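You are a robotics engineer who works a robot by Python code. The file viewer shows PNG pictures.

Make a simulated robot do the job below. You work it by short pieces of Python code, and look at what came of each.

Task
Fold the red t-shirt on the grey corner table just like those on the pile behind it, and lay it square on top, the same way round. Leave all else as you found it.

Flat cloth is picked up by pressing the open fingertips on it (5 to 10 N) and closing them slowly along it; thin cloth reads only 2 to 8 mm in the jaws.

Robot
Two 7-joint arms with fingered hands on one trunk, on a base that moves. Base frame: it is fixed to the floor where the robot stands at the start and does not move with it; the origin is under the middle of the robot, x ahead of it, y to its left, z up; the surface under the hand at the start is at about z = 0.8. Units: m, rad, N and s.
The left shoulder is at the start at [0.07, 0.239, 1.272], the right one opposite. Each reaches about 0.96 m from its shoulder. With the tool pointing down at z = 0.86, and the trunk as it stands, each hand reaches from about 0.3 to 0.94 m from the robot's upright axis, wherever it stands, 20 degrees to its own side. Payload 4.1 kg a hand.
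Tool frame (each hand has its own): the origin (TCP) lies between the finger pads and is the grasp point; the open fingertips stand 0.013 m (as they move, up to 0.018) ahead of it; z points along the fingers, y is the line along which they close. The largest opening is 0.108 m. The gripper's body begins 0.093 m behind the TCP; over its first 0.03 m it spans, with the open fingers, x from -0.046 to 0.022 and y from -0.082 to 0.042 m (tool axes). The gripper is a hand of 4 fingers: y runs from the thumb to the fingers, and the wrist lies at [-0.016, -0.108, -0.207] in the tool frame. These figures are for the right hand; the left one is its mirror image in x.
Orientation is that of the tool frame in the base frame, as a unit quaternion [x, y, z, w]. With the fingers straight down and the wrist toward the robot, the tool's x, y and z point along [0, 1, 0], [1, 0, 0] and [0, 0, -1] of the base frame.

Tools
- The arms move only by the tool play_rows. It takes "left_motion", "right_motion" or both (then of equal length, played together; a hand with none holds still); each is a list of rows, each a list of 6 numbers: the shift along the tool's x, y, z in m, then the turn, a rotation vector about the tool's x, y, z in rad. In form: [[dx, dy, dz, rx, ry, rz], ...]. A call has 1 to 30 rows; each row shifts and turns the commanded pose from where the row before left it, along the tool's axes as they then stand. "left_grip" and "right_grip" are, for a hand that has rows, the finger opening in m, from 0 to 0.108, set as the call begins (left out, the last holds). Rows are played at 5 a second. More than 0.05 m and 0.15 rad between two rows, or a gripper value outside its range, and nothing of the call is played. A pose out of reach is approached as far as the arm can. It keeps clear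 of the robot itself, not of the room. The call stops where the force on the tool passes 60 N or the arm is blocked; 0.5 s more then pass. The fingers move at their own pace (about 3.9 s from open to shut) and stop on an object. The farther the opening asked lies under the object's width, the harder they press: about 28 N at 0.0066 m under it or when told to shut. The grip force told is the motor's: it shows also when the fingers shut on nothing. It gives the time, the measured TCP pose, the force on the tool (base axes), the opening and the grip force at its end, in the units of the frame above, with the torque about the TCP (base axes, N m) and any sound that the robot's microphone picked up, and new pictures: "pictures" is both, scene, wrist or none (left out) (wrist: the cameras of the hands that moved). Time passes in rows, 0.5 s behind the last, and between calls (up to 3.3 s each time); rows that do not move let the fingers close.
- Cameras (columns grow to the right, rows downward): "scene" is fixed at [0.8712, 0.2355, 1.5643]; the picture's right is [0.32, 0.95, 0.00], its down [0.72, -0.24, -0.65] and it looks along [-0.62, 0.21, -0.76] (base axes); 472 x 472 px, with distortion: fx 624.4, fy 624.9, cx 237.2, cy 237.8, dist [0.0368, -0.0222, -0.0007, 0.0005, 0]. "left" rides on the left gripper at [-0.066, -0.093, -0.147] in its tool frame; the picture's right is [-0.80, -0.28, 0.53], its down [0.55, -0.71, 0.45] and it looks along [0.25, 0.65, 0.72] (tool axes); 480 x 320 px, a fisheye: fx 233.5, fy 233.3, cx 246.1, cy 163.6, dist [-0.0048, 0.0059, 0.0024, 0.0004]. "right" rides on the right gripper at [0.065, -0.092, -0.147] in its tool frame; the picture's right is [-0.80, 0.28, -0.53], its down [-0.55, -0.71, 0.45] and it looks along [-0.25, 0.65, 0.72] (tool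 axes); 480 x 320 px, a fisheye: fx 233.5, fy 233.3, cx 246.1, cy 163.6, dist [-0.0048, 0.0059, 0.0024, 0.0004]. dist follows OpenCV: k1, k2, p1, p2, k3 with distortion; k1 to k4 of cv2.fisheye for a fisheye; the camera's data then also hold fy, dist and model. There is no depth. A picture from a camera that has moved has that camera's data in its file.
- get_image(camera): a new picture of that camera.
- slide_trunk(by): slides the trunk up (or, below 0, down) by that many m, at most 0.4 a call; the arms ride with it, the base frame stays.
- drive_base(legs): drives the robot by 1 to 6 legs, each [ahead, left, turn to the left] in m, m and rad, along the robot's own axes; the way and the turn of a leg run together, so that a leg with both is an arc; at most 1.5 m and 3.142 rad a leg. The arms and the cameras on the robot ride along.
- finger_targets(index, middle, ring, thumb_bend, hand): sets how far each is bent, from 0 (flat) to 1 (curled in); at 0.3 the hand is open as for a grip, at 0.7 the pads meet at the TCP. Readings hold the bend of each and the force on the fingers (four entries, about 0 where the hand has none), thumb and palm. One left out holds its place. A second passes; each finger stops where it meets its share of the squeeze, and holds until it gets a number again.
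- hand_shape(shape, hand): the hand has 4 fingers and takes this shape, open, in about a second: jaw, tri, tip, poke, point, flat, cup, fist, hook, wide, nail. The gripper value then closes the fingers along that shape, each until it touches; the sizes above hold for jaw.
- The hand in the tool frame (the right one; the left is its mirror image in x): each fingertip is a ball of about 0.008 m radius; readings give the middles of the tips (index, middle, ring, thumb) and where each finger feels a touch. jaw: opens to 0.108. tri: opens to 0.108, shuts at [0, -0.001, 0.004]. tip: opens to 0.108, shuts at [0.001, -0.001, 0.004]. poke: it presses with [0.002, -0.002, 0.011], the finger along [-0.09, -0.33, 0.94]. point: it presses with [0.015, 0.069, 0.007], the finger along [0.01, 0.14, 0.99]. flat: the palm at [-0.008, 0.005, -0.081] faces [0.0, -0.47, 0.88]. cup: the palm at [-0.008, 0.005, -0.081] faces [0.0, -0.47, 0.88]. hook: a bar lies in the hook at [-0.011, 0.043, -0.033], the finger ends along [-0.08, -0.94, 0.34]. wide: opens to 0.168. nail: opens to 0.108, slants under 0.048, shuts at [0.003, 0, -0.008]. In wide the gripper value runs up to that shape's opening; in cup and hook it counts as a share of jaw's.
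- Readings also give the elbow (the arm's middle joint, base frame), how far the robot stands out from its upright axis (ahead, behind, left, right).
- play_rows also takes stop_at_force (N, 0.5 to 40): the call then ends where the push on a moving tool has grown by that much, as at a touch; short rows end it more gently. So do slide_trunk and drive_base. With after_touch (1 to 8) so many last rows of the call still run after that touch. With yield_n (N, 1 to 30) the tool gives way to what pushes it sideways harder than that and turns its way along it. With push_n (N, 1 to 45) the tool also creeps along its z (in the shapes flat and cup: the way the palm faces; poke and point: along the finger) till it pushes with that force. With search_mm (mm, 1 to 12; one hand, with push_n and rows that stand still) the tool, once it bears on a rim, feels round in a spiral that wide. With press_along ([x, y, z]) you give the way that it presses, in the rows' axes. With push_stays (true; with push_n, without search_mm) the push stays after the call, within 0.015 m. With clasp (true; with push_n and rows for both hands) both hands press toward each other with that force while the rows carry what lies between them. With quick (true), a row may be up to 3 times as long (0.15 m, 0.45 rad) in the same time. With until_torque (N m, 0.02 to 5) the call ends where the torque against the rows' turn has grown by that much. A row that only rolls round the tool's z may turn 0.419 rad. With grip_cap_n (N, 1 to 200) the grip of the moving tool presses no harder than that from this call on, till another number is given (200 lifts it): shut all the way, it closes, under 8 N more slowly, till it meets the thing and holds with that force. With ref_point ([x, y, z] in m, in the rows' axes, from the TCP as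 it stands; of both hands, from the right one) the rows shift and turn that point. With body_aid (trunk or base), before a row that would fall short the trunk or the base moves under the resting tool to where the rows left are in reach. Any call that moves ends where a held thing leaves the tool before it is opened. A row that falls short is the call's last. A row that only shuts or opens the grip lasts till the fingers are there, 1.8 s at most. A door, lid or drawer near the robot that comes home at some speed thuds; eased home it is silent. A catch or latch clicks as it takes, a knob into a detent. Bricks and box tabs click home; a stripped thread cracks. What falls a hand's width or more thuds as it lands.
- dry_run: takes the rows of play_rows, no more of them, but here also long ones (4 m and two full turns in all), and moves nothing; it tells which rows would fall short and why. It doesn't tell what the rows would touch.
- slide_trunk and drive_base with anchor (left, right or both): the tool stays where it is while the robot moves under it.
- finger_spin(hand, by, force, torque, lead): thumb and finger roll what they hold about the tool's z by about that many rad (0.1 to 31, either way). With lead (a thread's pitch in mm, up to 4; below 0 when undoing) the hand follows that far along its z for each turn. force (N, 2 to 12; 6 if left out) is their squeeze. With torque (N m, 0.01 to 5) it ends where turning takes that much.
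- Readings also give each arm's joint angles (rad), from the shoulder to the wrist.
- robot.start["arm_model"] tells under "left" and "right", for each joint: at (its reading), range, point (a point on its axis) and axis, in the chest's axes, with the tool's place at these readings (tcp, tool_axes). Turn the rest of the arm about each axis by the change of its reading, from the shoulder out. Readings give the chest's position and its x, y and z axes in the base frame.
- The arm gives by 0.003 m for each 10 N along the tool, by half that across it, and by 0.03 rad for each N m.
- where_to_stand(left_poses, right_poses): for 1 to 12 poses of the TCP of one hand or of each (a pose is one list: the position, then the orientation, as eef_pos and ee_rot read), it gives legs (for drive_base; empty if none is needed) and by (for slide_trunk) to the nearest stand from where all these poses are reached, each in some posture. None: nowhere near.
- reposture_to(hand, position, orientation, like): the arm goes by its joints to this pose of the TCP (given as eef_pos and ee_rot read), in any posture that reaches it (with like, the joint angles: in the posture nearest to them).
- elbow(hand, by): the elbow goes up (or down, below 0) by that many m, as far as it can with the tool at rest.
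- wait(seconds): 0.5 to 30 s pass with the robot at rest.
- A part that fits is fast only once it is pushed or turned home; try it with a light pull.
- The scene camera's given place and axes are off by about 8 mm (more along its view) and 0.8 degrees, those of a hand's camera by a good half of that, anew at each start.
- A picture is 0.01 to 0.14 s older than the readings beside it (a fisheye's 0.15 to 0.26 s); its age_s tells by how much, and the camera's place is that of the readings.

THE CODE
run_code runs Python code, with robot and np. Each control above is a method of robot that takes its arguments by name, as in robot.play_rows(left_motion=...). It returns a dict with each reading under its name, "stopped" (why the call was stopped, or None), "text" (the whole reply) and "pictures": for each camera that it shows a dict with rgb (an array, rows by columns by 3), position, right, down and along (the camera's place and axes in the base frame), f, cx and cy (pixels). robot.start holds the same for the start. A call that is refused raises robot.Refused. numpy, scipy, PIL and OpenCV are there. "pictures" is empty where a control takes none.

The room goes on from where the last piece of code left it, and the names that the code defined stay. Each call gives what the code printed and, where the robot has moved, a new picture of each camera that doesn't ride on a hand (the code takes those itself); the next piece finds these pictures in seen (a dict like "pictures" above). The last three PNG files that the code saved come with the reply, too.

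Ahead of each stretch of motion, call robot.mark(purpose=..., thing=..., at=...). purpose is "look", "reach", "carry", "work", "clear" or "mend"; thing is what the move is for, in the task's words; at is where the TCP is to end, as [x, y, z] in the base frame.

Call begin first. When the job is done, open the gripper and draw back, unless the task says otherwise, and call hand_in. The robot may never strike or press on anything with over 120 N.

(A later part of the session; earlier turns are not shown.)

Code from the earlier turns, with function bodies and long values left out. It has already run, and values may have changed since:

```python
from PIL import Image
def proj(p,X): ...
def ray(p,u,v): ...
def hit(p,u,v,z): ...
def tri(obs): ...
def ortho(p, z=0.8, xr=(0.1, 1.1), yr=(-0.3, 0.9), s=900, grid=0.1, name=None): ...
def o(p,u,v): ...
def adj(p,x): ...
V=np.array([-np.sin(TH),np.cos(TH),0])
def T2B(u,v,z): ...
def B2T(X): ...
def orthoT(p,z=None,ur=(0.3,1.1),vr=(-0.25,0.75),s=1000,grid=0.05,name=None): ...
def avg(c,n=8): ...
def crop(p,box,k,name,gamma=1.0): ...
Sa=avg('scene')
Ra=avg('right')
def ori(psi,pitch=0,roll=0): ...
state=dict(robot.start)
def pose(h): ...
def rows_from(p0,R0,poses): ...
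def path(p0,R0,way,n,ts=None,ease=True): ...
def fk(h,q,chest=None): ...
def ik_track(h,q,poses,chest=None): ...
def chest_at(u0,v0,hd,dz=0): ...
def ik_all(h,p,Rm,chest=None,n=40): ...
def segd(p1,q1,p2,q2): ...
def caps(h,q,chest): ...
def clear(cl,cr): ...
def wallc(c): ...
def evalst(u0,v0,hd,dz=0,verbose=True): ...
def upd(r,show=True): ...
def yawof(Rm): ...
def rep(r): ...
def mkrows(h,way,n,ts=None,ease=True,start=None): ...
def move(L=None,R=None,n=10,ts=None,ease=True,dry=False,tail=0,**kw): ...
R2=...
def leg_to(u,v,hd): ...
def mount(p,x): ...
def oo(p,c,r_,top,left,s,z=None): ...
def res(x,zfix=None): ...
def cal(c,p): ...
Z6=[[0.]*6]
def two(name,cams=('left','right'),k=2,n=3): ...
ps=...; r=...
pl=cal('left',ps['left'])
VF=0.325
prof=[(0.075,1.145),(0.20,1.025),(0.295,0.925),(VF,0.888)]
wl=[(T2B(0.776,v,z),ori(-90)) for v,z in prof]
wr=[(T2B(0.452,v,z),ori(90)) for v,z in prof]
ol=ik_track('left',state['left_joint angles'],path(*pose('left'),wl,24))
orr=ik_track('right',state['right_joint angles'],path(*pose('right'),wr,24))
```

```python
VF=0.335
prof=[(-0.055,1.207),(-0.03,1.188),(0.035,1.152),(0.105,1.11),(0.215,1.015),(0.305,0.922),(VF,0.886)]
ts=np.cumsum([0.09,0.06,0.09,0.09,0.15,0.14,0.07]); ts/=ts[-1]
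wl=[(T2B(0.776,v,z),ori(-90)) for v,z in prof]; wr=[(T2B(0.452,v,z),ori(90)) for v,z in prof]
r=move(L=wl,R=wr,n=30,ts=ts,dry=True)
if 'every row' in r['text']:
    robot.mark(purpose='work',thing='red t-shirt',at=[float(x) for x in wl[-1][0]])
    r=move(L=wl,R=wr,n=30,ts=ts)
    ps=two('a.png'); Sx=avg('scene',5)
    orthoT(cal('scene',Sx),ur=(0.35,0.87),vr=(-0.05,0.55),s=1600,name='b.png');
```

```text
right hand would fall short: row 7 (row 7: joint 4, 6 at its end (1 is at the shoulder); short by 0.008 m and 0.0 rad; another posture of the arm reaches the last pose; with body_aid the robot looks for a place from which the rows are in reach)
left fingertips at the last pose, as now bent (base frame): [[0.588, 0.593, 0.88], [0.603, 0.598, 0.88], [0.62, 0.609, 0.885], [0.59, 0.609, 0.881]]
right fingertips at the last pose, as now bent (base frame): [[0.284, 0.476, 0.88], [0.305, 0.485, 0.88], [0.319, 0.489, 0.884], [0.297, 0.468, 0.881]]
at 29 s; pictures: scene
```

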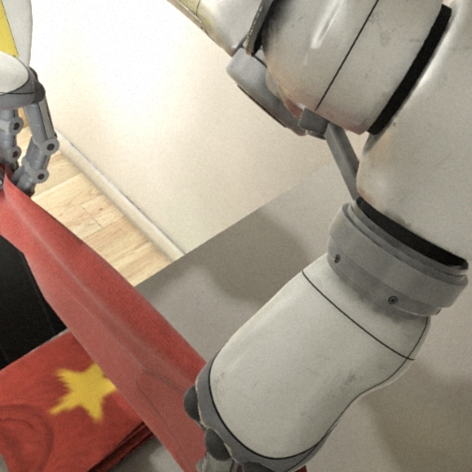

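```python
du=[0.022,0.018,0.010,0.006,0.004,0.004,0.004]
wl=[(T2B(0.776+d,v,z),ori(-90)) for (v,z),d in zip(prof,du)]; wr=[(T2B(0.452+d,v,z),ori(90)) for (v,z),d in zip(prof,du)]
r=move(L=wl,R=wr,n=30,ts=ts,dry=True)
if 'every row' in r['text']:
    robot.mark(purpose='work',thing='red t-shirt',at=[float(x) for x in wl[-1][0]])
    r=move(L=wl,R=wr,n=30,ts=ts)
    ps=two('a.png'); Sx=avg('scene',5)
    orthoT(cal('scene',Sx),ur=(0.35,0.87),vr=(-0.05,0.55),s=1600,name='b.png');
```

```text
every row is in reach
left fingertips at the last pose, as now bent (base frame): [[0.591, 0.594, 0.88], [0.606, 0.599, 0.88], [0.623, 0.61, 0.885], [0.593, 0.61, 0.881]]
right fingertips at the last pose, as now bent (base frame): [[0.287, 0.477, 0.88], [0.309, 0.486, 0.88], [0.322, 0.49, 0.884], [0.3, 0.47, 0.88]]
t 36.7 stopped: None
left T [0.7789 0.3355 0.8851] yaw -89.7 z [ 0. -0. -1.] w 0.0 gf 28.4 F [-2.7, 0.5, -1.3] ff [0.0, 0.0, 0.0, 0.0, 0.1, 0.0] elb [0.45 0.43 1.11] q [ 0.88  0.61 -0.38  0.98  1.44 -1.58 -1.35]
right T [0.4547 0.3344 0.8845] yaw 89.9 z [ 0.   -0.01 -1.  ] w 0.0 gf 27.8 F [0.4, -0.6, -0.8] ff [0.0, 0.1, 0.0, 0.1, 0.1, 0.1] elb [ 0.46 -0.12  1.07] q [ 1.04 -0.03 -1.37  1.64  0.82 -1.04  0.28]
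arms clear 0.062 wall 0.057 chest [0.0527, 0.0467, 1.2722]
at 37 s; pictures: scene, a.png, b.png
```

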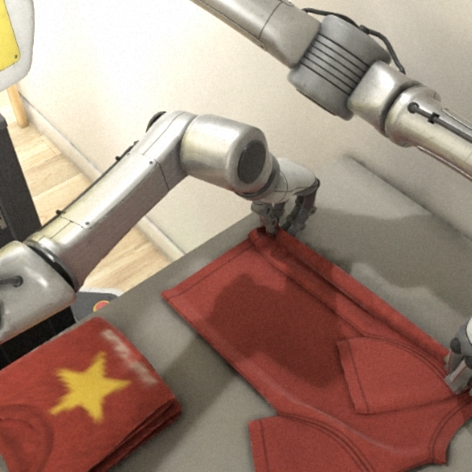

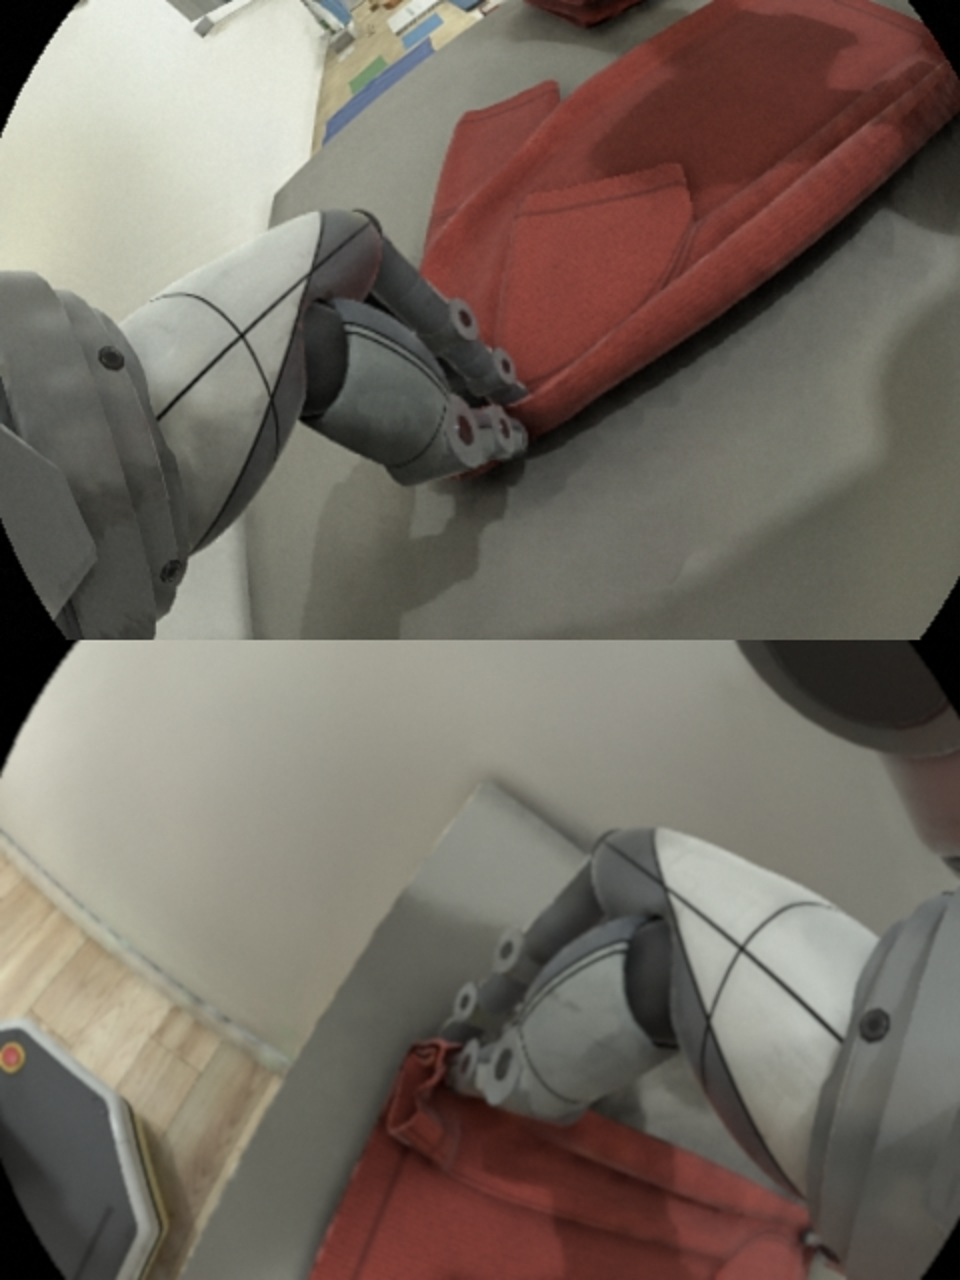

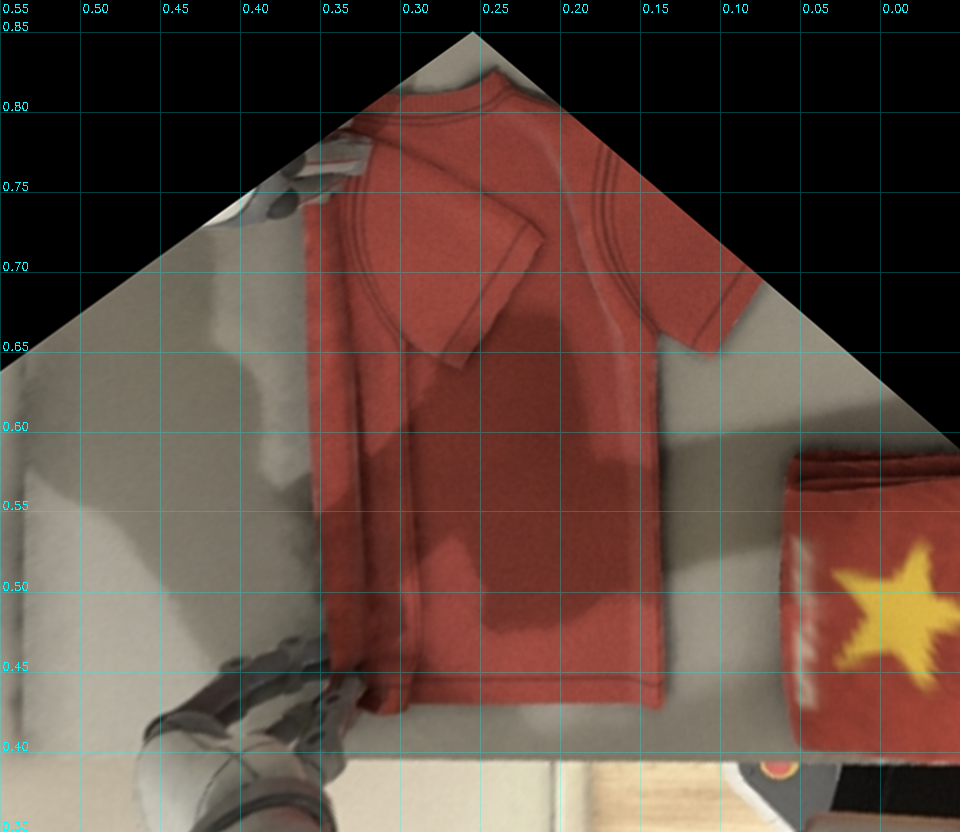

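```python
robot.mark(purpose='clear',thing='red t-shirt',at=[float(x) for x in T2B(0.779,0.335,0.94)])
wl=[(T2B(0.779,0.339,0.886),ori(-90)),(T2B(0.779,0.342,0.892),ori(-90)),(T2B(0.777,0.335,0.945),ori(-90))]
wr=[(T2B(0.455,0.339,0.886),ori(90)),(T2B(0.455,0.342,0.892),ori(90)),(T2B(0.455,0.335,0.945),ori(90))]
r=move(L=wl,R=wr,n=10,ts=[0.35,0.6,1.0],ease=False,left_grip=0.035,right_grip=0.035)
robot.mark(purpose='reach',thing='red t-shirt',at=[float(x) for x in T2B(0.705,0.09,0.875)])
wl=[(T2B(0.745,0.22,0.975),ori(-90)),(T2B(0.708,0.09,0.95),ori(-90))]
wr=[(T2B(0.455,0.25,0.965),ori(90)),(T2B(0.455,0.16,0.95),ori(90))]
r=move(L=wl,R=wr,n=10)
ps=two('a.png'); Sx=avg('scene',5)
orthoT(cal('scene',Sx),ur=(0.35,0.87),vr=(-0.05,0.55),s=1600,name='b.png');
orthoT(cal('left',ps['left']),ur=(0.35,0.87),vr=(-0.05,0.55),s=1600,name='c.png');
```

```text
t 39.2 stopped: None
left T [0.7766 0.3348 0.9454] yaw -90.2 z [-0.01  0.   -1.  ] w 0.0361 gf 0.1 F [-0.5, -0.9, 0.6] ff [0.0, 0.0, 0.0, 0.1, 0.0, 0.0] elb [0.45 0.44 1.12] q [ 0.9   0.66 -0.35  1.1   1.47 -1.66 -1.23]
right T [0.4552 0.3342 0.9449] yaw 90.3 z [-0.  0. -1.] w 0.0367 gf 0.1 F [0.7, -1.4, -1.7] ff [0.1, 0.0, 0.1, 0.0, 0.0, 0.1] elb [ 0.48 -0.12  1.12] q [ 1.17  0.01 -1.33  1.74  0.91 -1.06  0.36]
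arms clear 0.046 wall 0.050 chest [0.0525, 0.0467, 1.2714]
t 41.7 stopped: None
left T [0.7085 0.0887 0.9497] yaw -90.2 z [ 0.01  0.   -1.  ] w 0.0359 gf 0.1 F [-0.6, -0.5, -1.2] ff [0.0, 0.1, 0.0, 0.1, 0.0, 0.1] elb [0.44 0.37 1.06] q [ 0.81  0.43 -0.51  1.62  1.26 -1.54 -0.68]
right T [0.4541 0.1594 0.9503] yaw 89.9 z [ 0.  0. -1.] w 0.0367 gf 0.0 F [-0.2, 0.3, -0.1] ff [0.1, 0.1, 0.0, 0.1, 0.0, 0.0] elb [ 0.48 -0.29  1.11] q [ 1.03  0.43 -1.31  2.21  0.88 -1.12  0.37]
arms clear 0.071 wall 0.126 chest [0.0533, 0.0446, 1.2714]
at 42 s; pictures: scene, a.png, b.png, c.png
```

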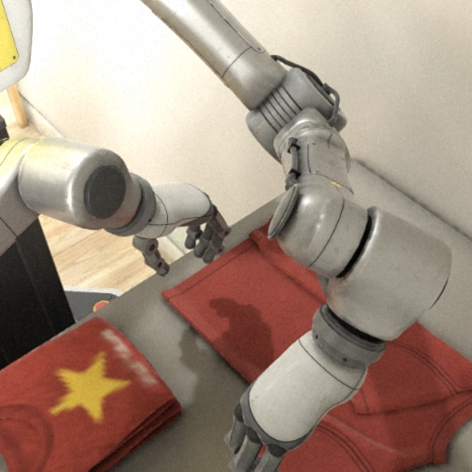

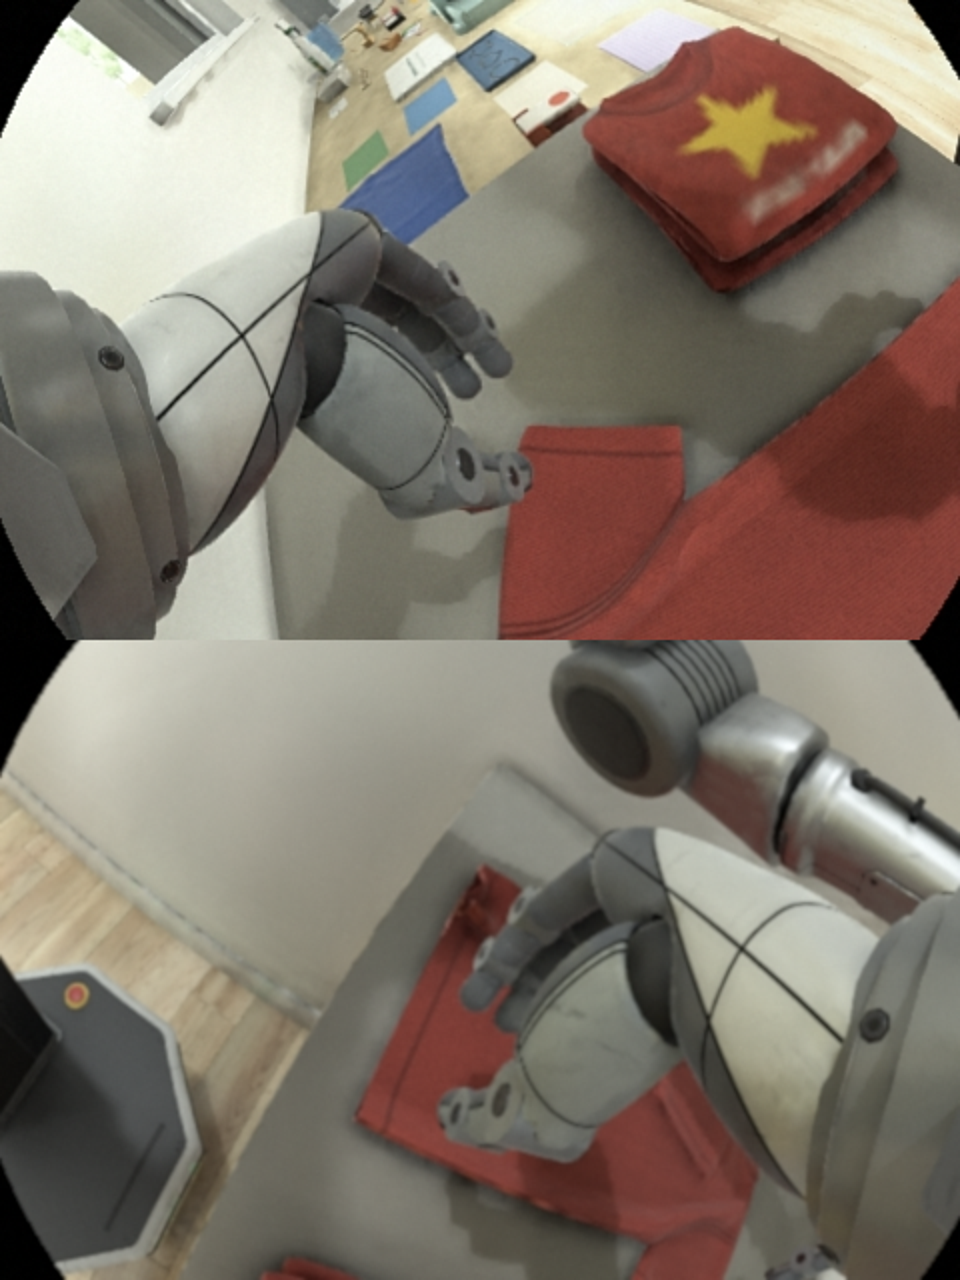

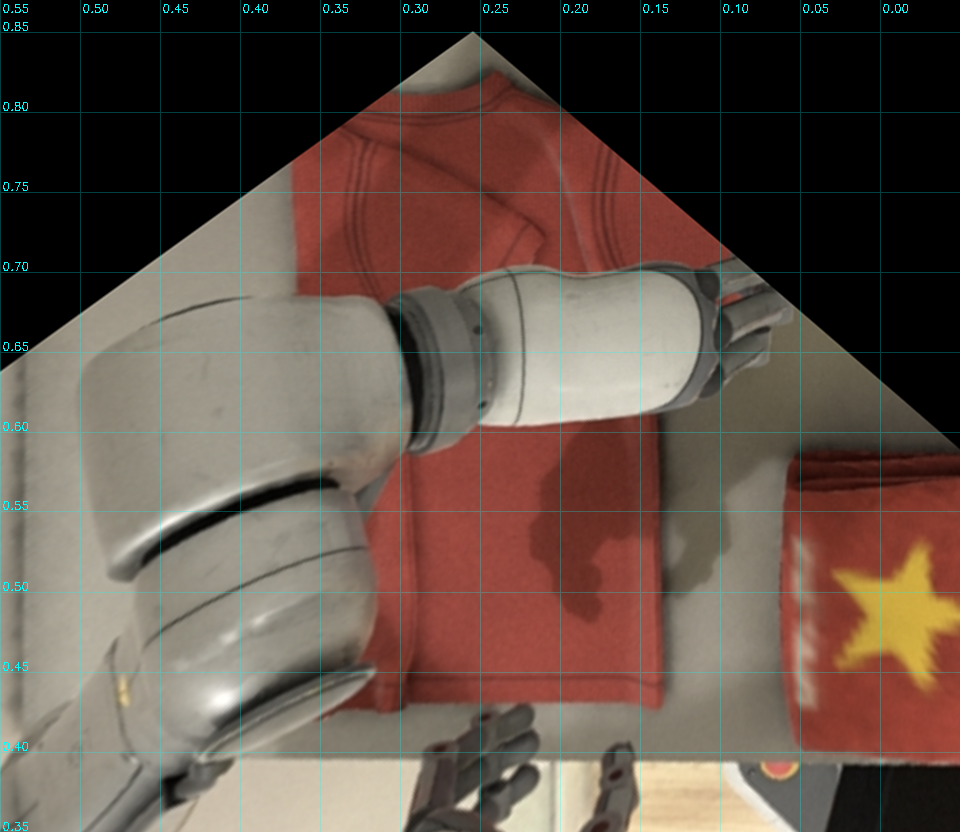

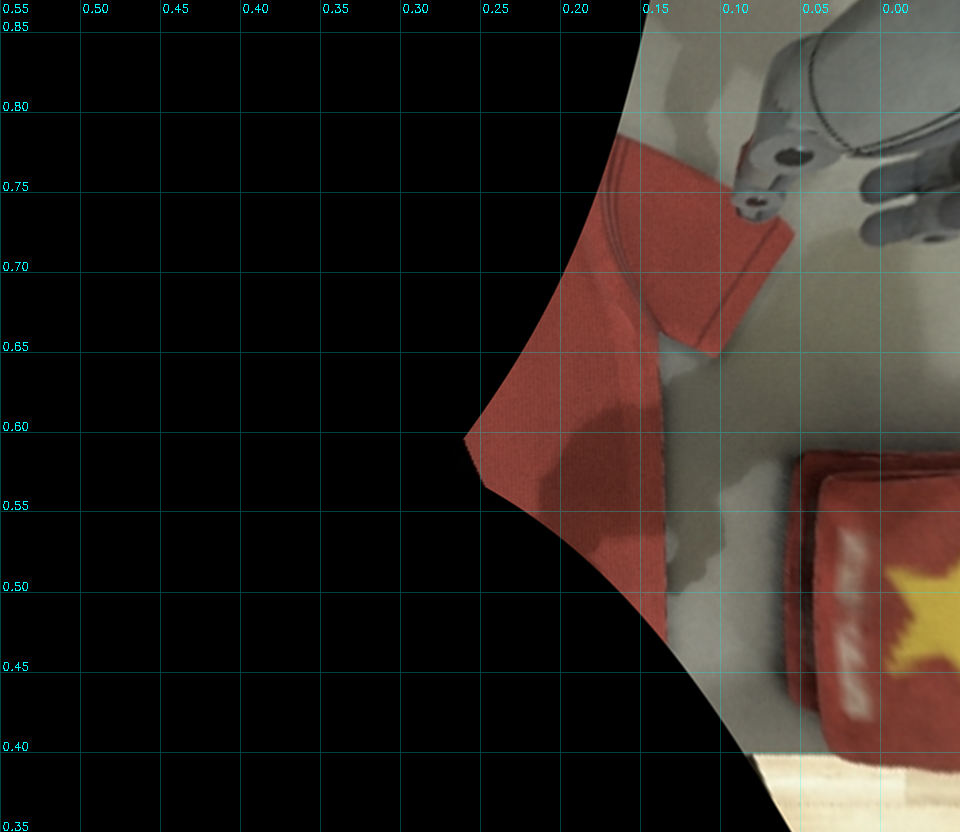

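```python
Rx=avg('right',8)
orthoT(cal('right',Rx),z=0.868,ur=(0.38,0.62),vr=(0.08,0.42),s=2800,grid=0.02,name='a.png')
Lx=avg('left',8)
a=orthoT(cal('left',Lx),z=0.895,ur=(0.38,0.63),vr=(-0.18,0.1),s=2000,grid=0.02)
b=orthoT(cal('right',Ra),z=0.895,ur=(0.38,0.63),vr=(-0.18,0.1),s=2000,grid=0.02)
c=orthoT(cal('scene',Sa),z=0.895,ur=(0.38,0.63),vr=(-0.18,0.1),s=2000,grid=0.02)
d=orthoT(cal('right',R2),z=0.895,ur=(0.38,0.63),vr=(-0.18,0.1),s=2000,grid=0.02)
Image.fromarray(np.r_[np.concatenate([a,b],1),np.concatenate([c,d],1)]).save('b.png')
```

```text
at 42 s; pictures: a.png, b.png
```

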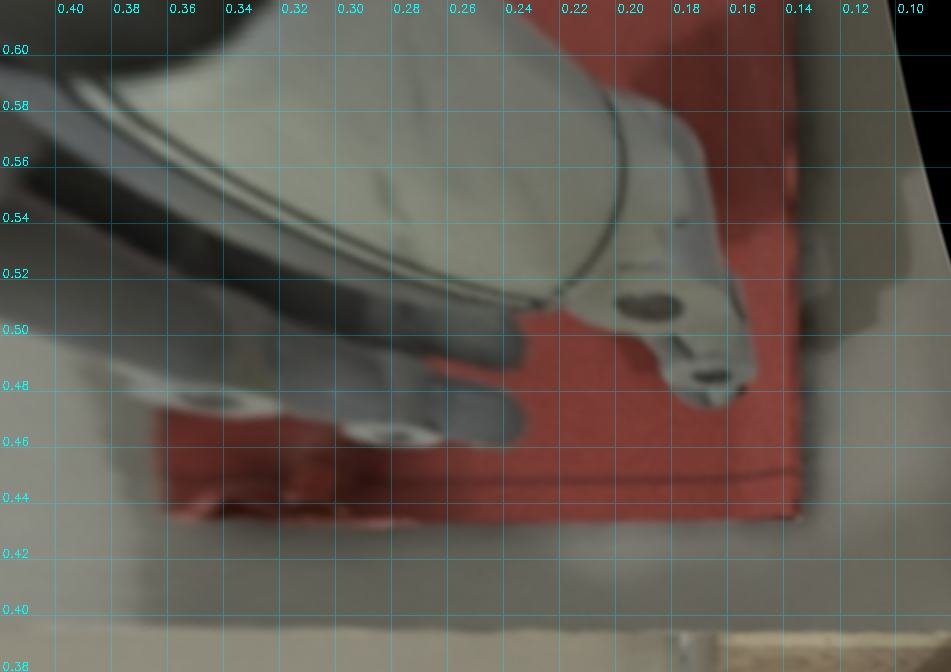

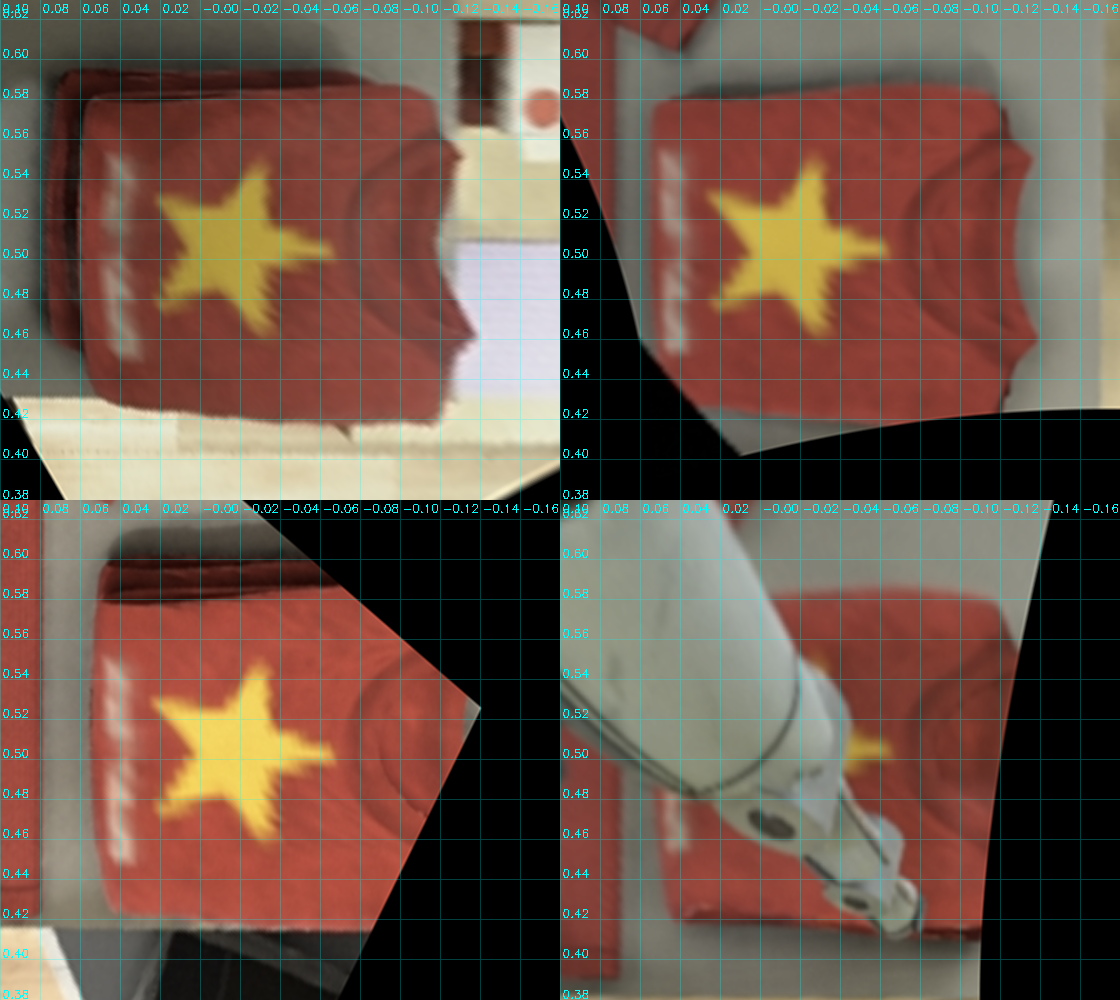

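```python
gL=T2B(0.712,0.096,0.877); gR=T2B(0.457,0.163,0.877)
robot.mark(purpose='reach',thing='red t-shirt',at=[float(x) for x in gL])
r=move(L=[(gL,ori(-100))],R=[(gR,ori(90))],n=7,left_grip=0.032,right_grip=0.032)
r=upd(robot.play_rows(left_motion=Z6*5,right_motion=Z6*5,push_n=7))
ps=two('a.png')
```

```text
t 43.5 stopped: None
left T [0.7115 0.0959 0.8764] yaw -99.7 z [-0. -0. -1.] w 0.0321 gf 0.0 F [0.8, 0.0, 0.4] ff [0.1, 0.0, 0.0, 0.1, 0.0, 0.1] elb [0.44 0.35 1.05] q [ 0.8   0.4  -0.56  1.41  1.32 -1.51 -0.98]
right T [0.4572 0.1626 0.8764] yaw 89.9 z [-0. -0. -1.] w 0.0326 gf 0.1 F [-0.6, -0.6, -0.5] ff [0.1, 0.0, 0.0, 0.0, 0.0, 0.0] elb [ 0.46 -0.29  1.07] q [ 0.93  0.4  -1.4   2.09  0.78 -1.03  0.28]
arms clear 0.090 wall 0.138 chest [0.0532, 0.0449, 1.2714]
t 45.1 stopped: None
left T [0.7117 0.0951 0.8744] yaw -99.6 z [-0.   -0.01 -1.  ] w 0.0308 gf 0.1 F [0.2, 0.4, 7.9] ff [0.1, 0.0, 0.1, 0.0, 0.1, 0.0] elb [0.44 0.35 1.05] q [ 0.8   0.39 -0.56  1.4   1.32 -1.5  -0.99]
right T [0.4571 0.1636 0.8736] yaw 89.9 z [ 0.    0.01 -1.  ] w 0.0317 gf 0.1 F [0.2, -0.6, 8.4] ff [0.0, 0.1, 0.0, 0.0, 0.0, 0.1] elb [ 0.46 -0.29  1.06] q [ 0.92  0.4  -1.4   2.08  0.77 -1.01  0.28]
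arms clear 0.090 wall 0.139 chest [0.0517, 0.0441, 1.2715]
at 45 s; pictures: scene, a.png
```

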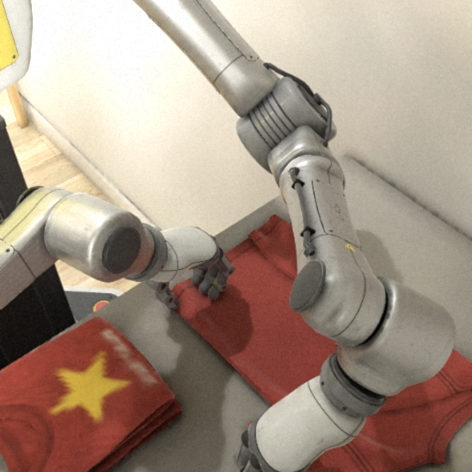

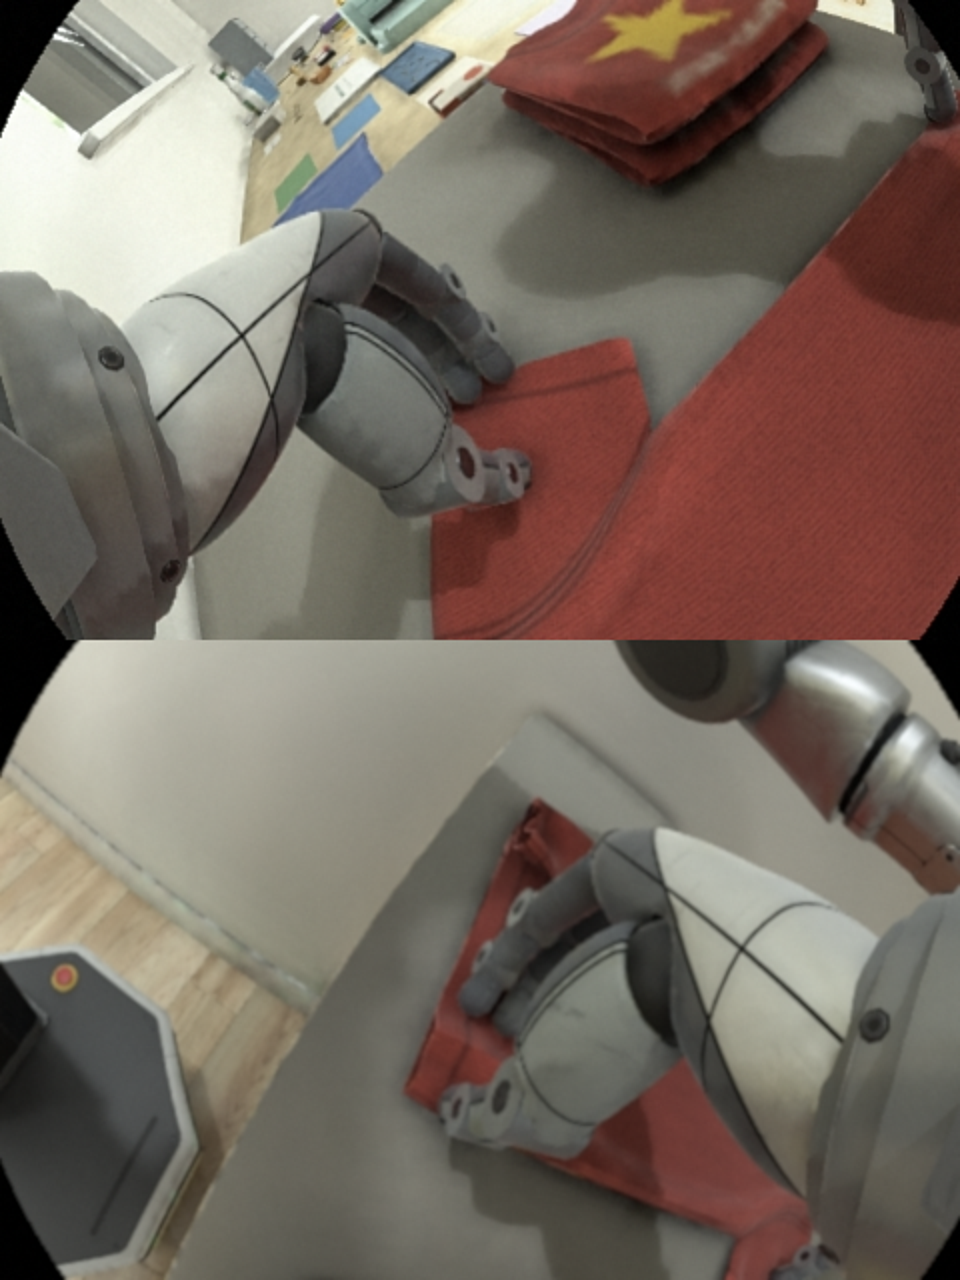

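```python
r=upd(robot.play_rows(left_motion=Z6*7,right_motion=Z6*7,push_n=7,left_grip=0.0,right_grip=0.0))
ps=two('a.png'); Sx=avg('scene',5)
orthoT(cal('scene',Sx),ur=(0.35,0.87),vr=(-0.05,0.55),s=1600,name='b.png');
crop(ps['right'],(160,60,340,300),4.5,'c.png',0.8)
```

```text
t 48.6 stopped: None
left T [0.7118 0.0949 0.8746] yaw -99.6 z [-0. -0. -1.] w 0.0 gf 28.1 F [-0.3, -0.4, 7.0] ff [0.0, 0.1, 0.0, 0.0, 0.1, 0.0] elb [0.44 0.35 1.05] q [ 0.8   0.39 -0.56  1.4   1.32 -1.5  -0.99]
right T [0.4574 0.1629 0.8738] yaw 89.9 z [ 0. -0. -1.] w 0.0 gf 27.9 F [-0.9, -0.9, 5.8] ff [0.1, 0.0, 0.0, 0.1, 0.1, 0.0] elb [ 0.46 -0.29  1.06] q [ 0.92  0.4  -1.4   2.08  0.78 -1.02  0.28]
arms clear 0.090 wall 0.140 chest [0.0518, 0.0441, 1.2714]
at 49 s; pictures: scene, a.png, b.png, c.png
```

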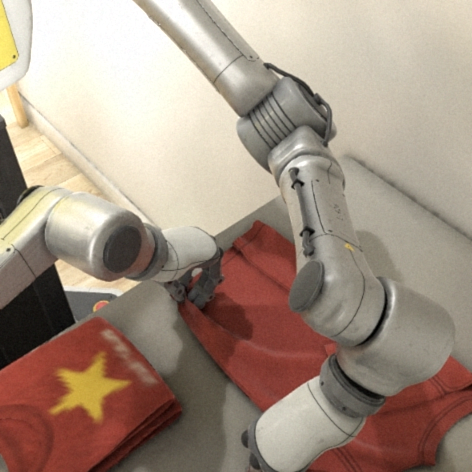

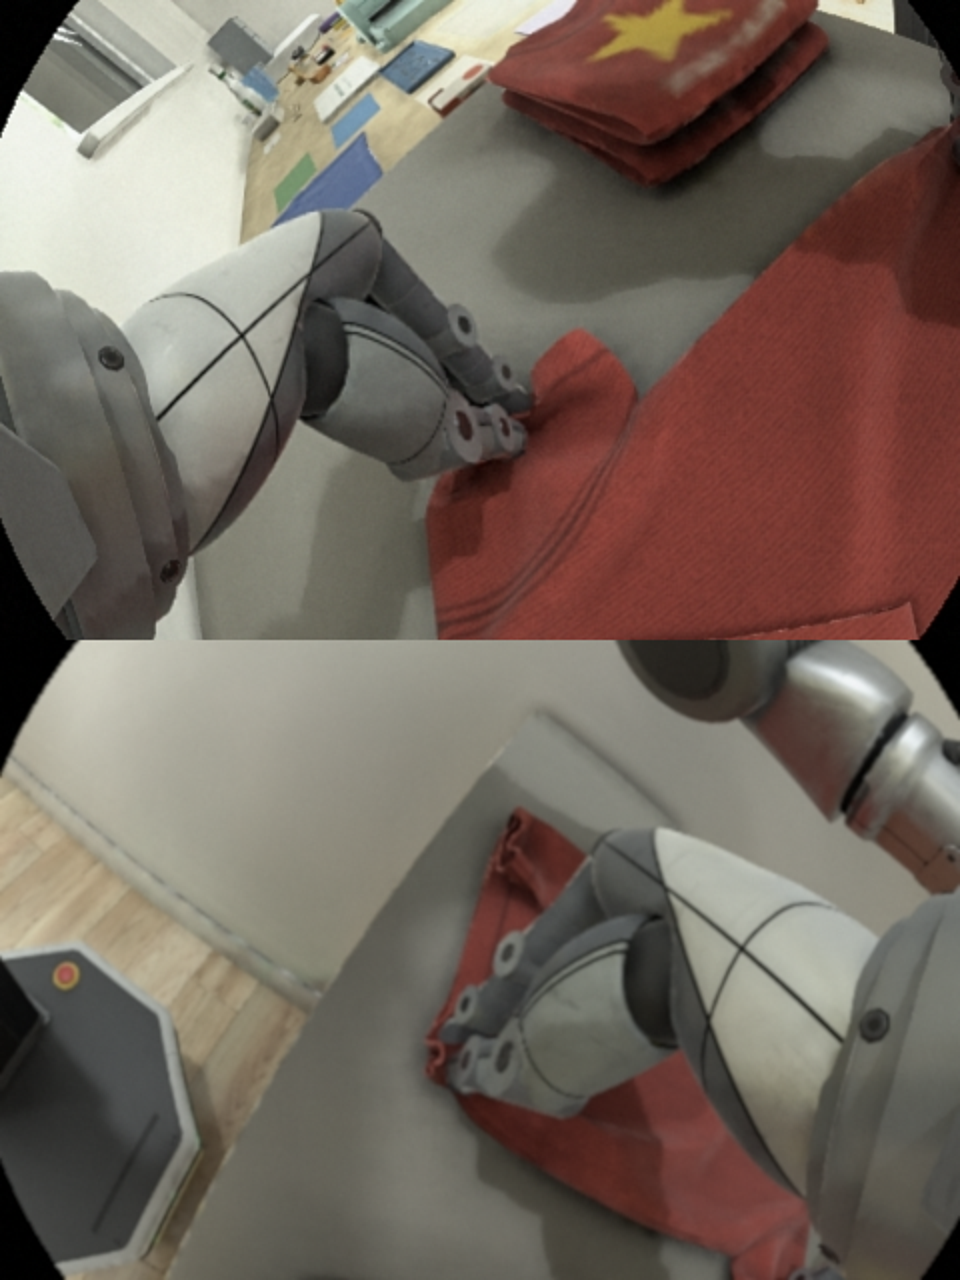

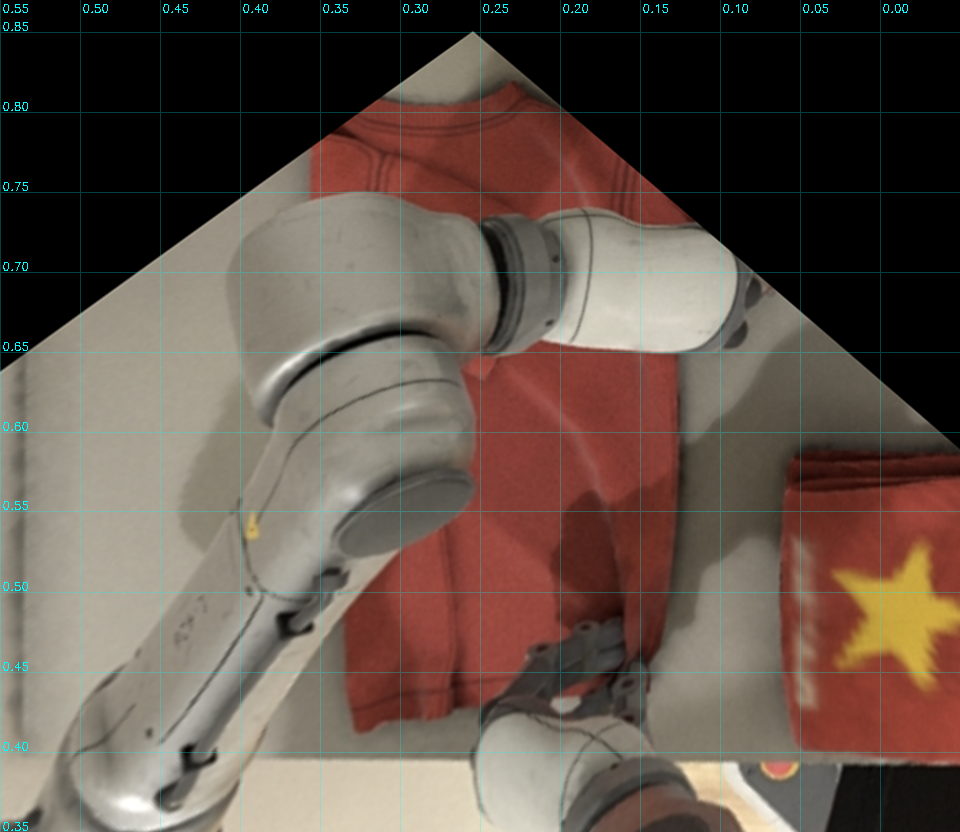

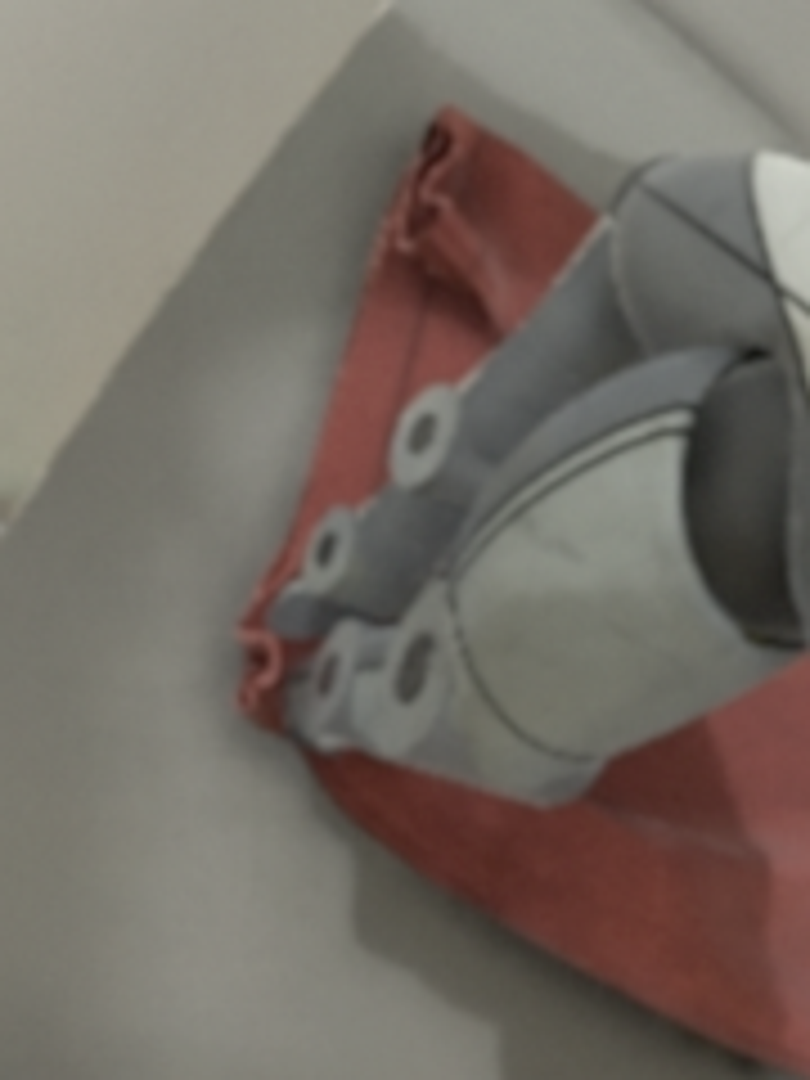

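```python
robot.mark(purpose='work',thing='red t-shirt',at=[float(x) for x in T2B(0.712,0.24,0.89)])
wl=[(T2B(0.714,0.080,0.885),ori(-100)),(T2B(0.717,0.052,0.897),ori(-98)),(T2B(0.717,0.085,0.94),ori(-94)),(T2B(0.717,0.145,0.962),ori(-90))]
wr=[(T2B(0.458,0.156,0.883),ori(90)),(T2B(0.460,0.140,0.890),ori(90)),(T2B(0.460,0.143,0.903),ori(90,-6)),(T2B(0.460,0.158,0.913),ori(90,-15))]
r=move(L=wl,R=wr,n=15,ts=[0.18,0.42,0.7,1.0])
ps=two('a.png'); Sx=avg('scene',5)
orthoT(cal('scene',Sx),z=0.867,ur=(0.35,0.87),vr=(-0.05,0.55),s=1600,name='b.png');
orthoT(cal('right',ps['right']),z=0.867,ur=(0.38,0.86),vr=(0.05,0.42),s=2000,name='c.png');
```

```text
t 52.3 stopped: None
left T [0.7169 0.1458 0.9582] yaw -90.0 z [ 0. -0. -1.] w 0.0 gf 28.0 F [0.1, 0.0, -0.2] ff [0.0, 0.0, 0.1, 0.1, 0.1, 0.1] elb [0.43 0.4  1.07] q [ 0.8   0.52 -0.45  1.6   1.34 -1.57 -0.75]
right T [0.4603 0.1581 0.9102] yaw 89.9 z [-0.   -0.26 -0.97] w 0.0 gf 28.3 F [0.8, -0.1, 0.3] ff [0.1, 0.0, 0.1, 0.0, 0.1, 0.1] elb [ 0.5  -0.23  1.12] q [ 1.13  0.32 -1.4   2.06  1.   -1.27  0.38]
arms clear 0.106 wall 0.092 chest [0.0532, 0.0453, 1.2714]
at 52 s; pictures: scene, a.png, b.png, c.png
```

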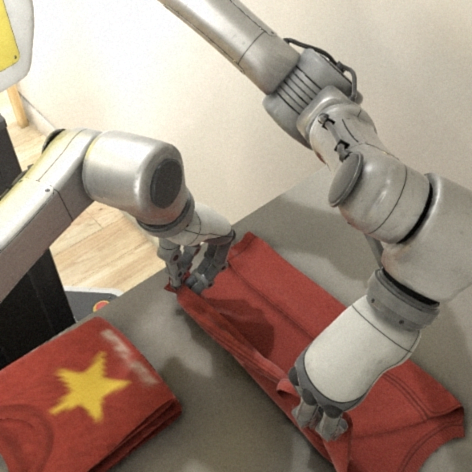

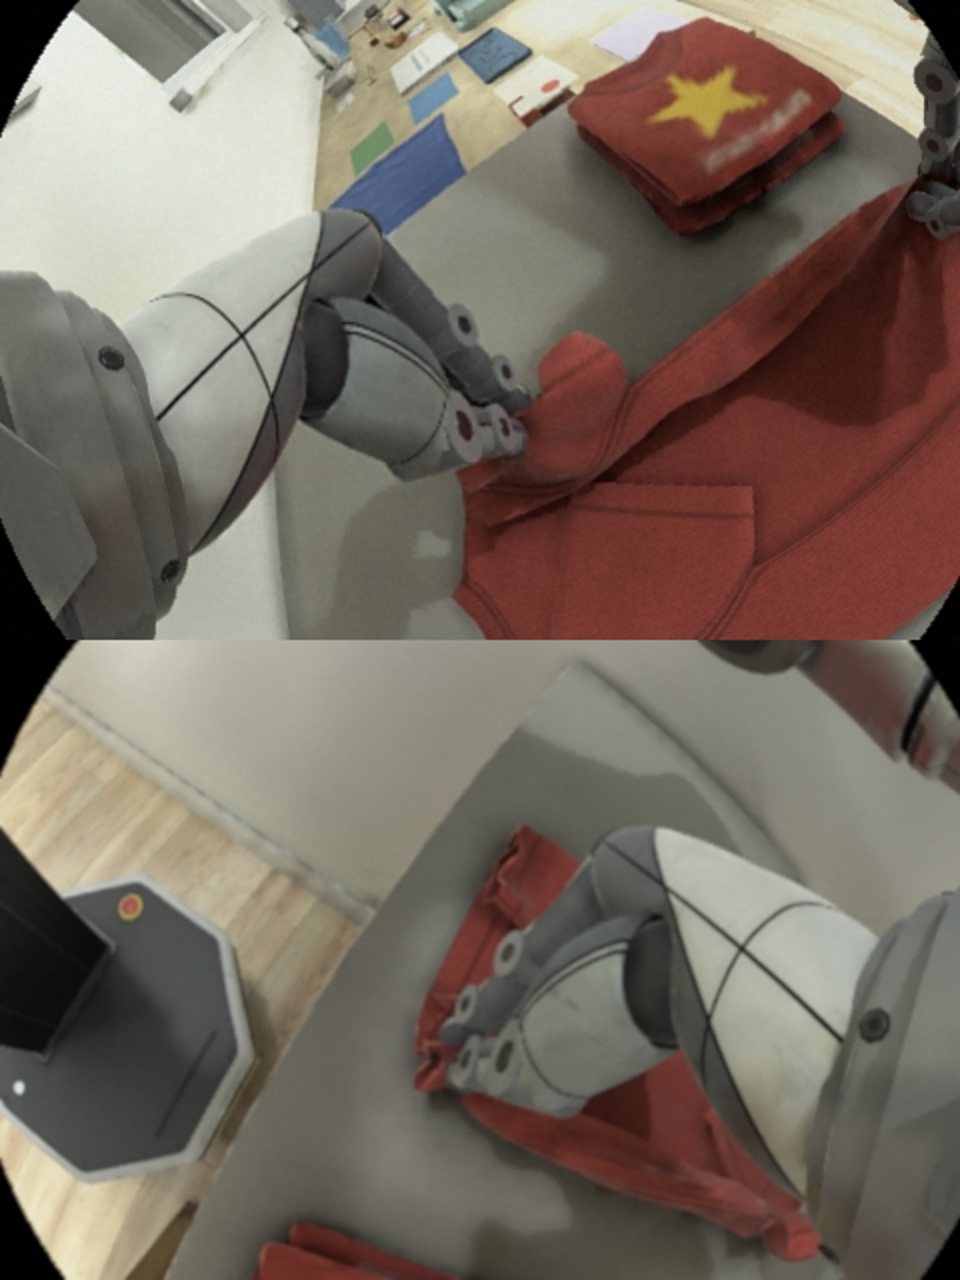

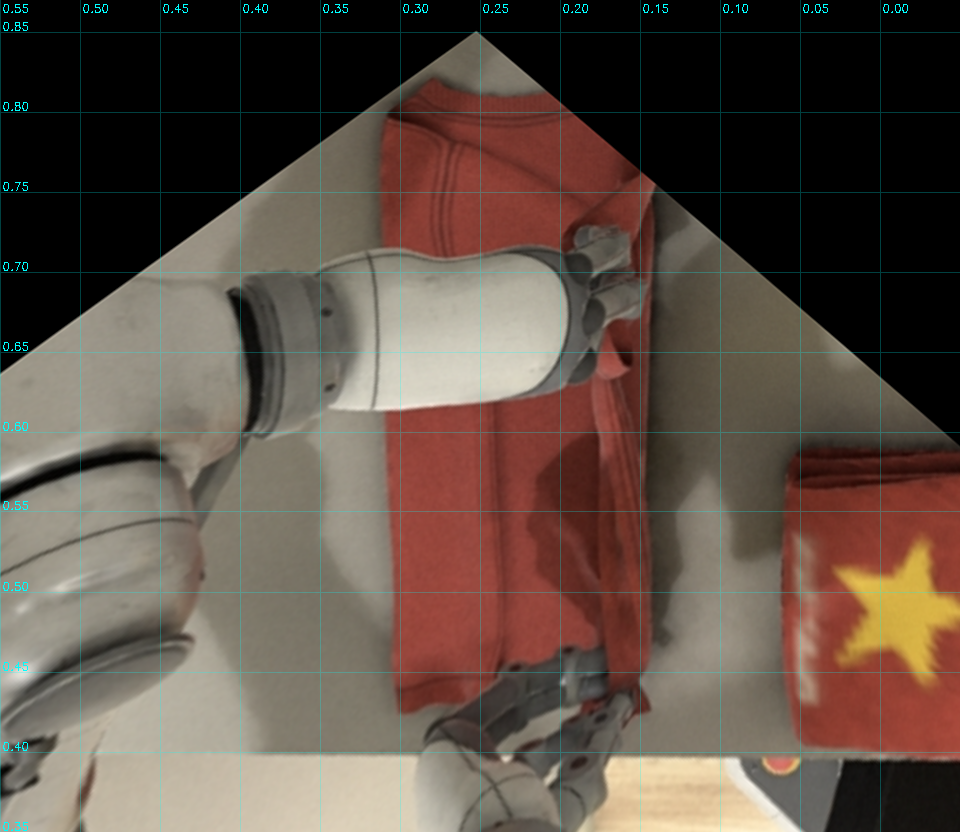

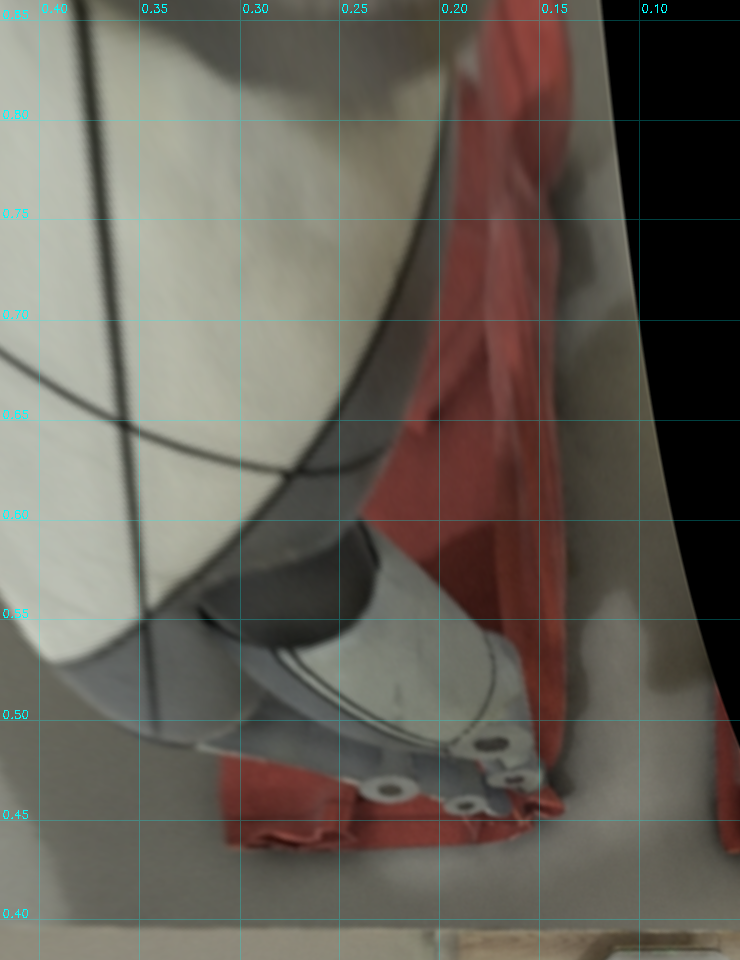

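```python
def sim(wl,wr,n,ts=None,step=3,chest=None,ease=True):
    ol=ik_track('left',state['left_joint angles'],path(*pose('left'),wl,n,ts,ease),chest); orr=ik_track('right',state['right_joint angles'],path(*pose('right'),wr,n,ts,ease),chest)
    for a,b in list(zip(ol,orr))[::-1][::step][::-1]:
        cl,cr=caps('left',a[0],chest),caps('right',b[0],chest); print('L',np.round(B2T(a[2][3]),3),np.round(a[0],1),round(a[1],3),'R',np.round(B2T(b[2][3]),2),np.round(b[0],1),round(b[1],3),'arms',round(clear(cl,cr),3),'wall',round(wallc(cl),3))
wl=[(T2B(0.716,0.205,0.93),ori(-85)),(T2B(0.715,0.24,0.892),ori(-80)),(T2B(0.715,0.31,0.895),ori(-80,-20))]
wr=[(T2B(0.459,0.178,0.905),ori(90,-27)),(T2B(0.458,0.19,0.892),ori(90,-35)),(T2B(0.458,0.25,0.895),ori(90,-25))]
sim(wl,wr,12,ts=[1/3,2/3,1],step=2,ease=False)
print([l for l in r['text'].split('\n') if 'stands' in l or 'elbow' in l])
```

```text
L [0.421 0.415 1.061] [ 0.8  0.6 -0.4  1.6  1.3 -1.6 -0.8] 0.0 R [ 0.51 -0.2   1.14] [ 1.2  0.2 -1.4  2.   1.1 -1.3  0.4] 0.0 arms 0.097 wall 0.075
L [0.409 0.428 1.056] [ 0.7  0.6 -0.4  1.6  1.3 -1.5 -0.8] 0.0 R [ 0.51 -0.17  1.15] [ 1.2  0.2 -1.4  1.9  1.1 -1.4  0.4] 0.0 arms 0.086 wall 0.062
L [0.396 0.434 1.047] [ 0.7  0.6 -0.4  1.6  1.3 -1.5 -0.8] 0.0 R [ 0.51 -0.14  1.15] [ 1.3  0.1 -1.4  1.8  1.2 -1.4  0.4] 0.0 arms 0.076 wall 0.056
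L [0.386 0.442 1.041] [ 0.6  0.6 -0.4  1.6  1.3 -1.5 -0.8] 0.0 R [ 0.5  -0.12  1.15] [ 1.3  0.  -1.5  1.7  1.2 -1.5  0.4] 0.0 arms 0.066 wall 0.048
L [0.397 0.448 1.057] [ 0.7  0.6 -0.5  1.5  1.2 -1.5 -0.8] 0.0 R [ 0.5  -0.12  1.15] [ 1.3  0.  -1.4  1.7  1.2 -1.4  0.4] 0.0 arms 0.063 wall 0.042
L [0.405 0.455 1.074] [ 0.7  0.7 -0.5  1.5  1.2 -1.6 -0.8] 0.0 R [ 0.49 -0.1   1.14] [ 1.3 -0.  -1.4  1.7  1.1 -1.3  0.3] 0.0 arms 0.051 wall 0.035
['left_elbow: [0.253, 0.532, 1.066]', 'right_elbow: [0.553, -0.03, 1.125]', 'stands out: [0.72, 0.29, 0.46, 0.33]']
at 52 s; pictures: none, as the robot has not moved
```

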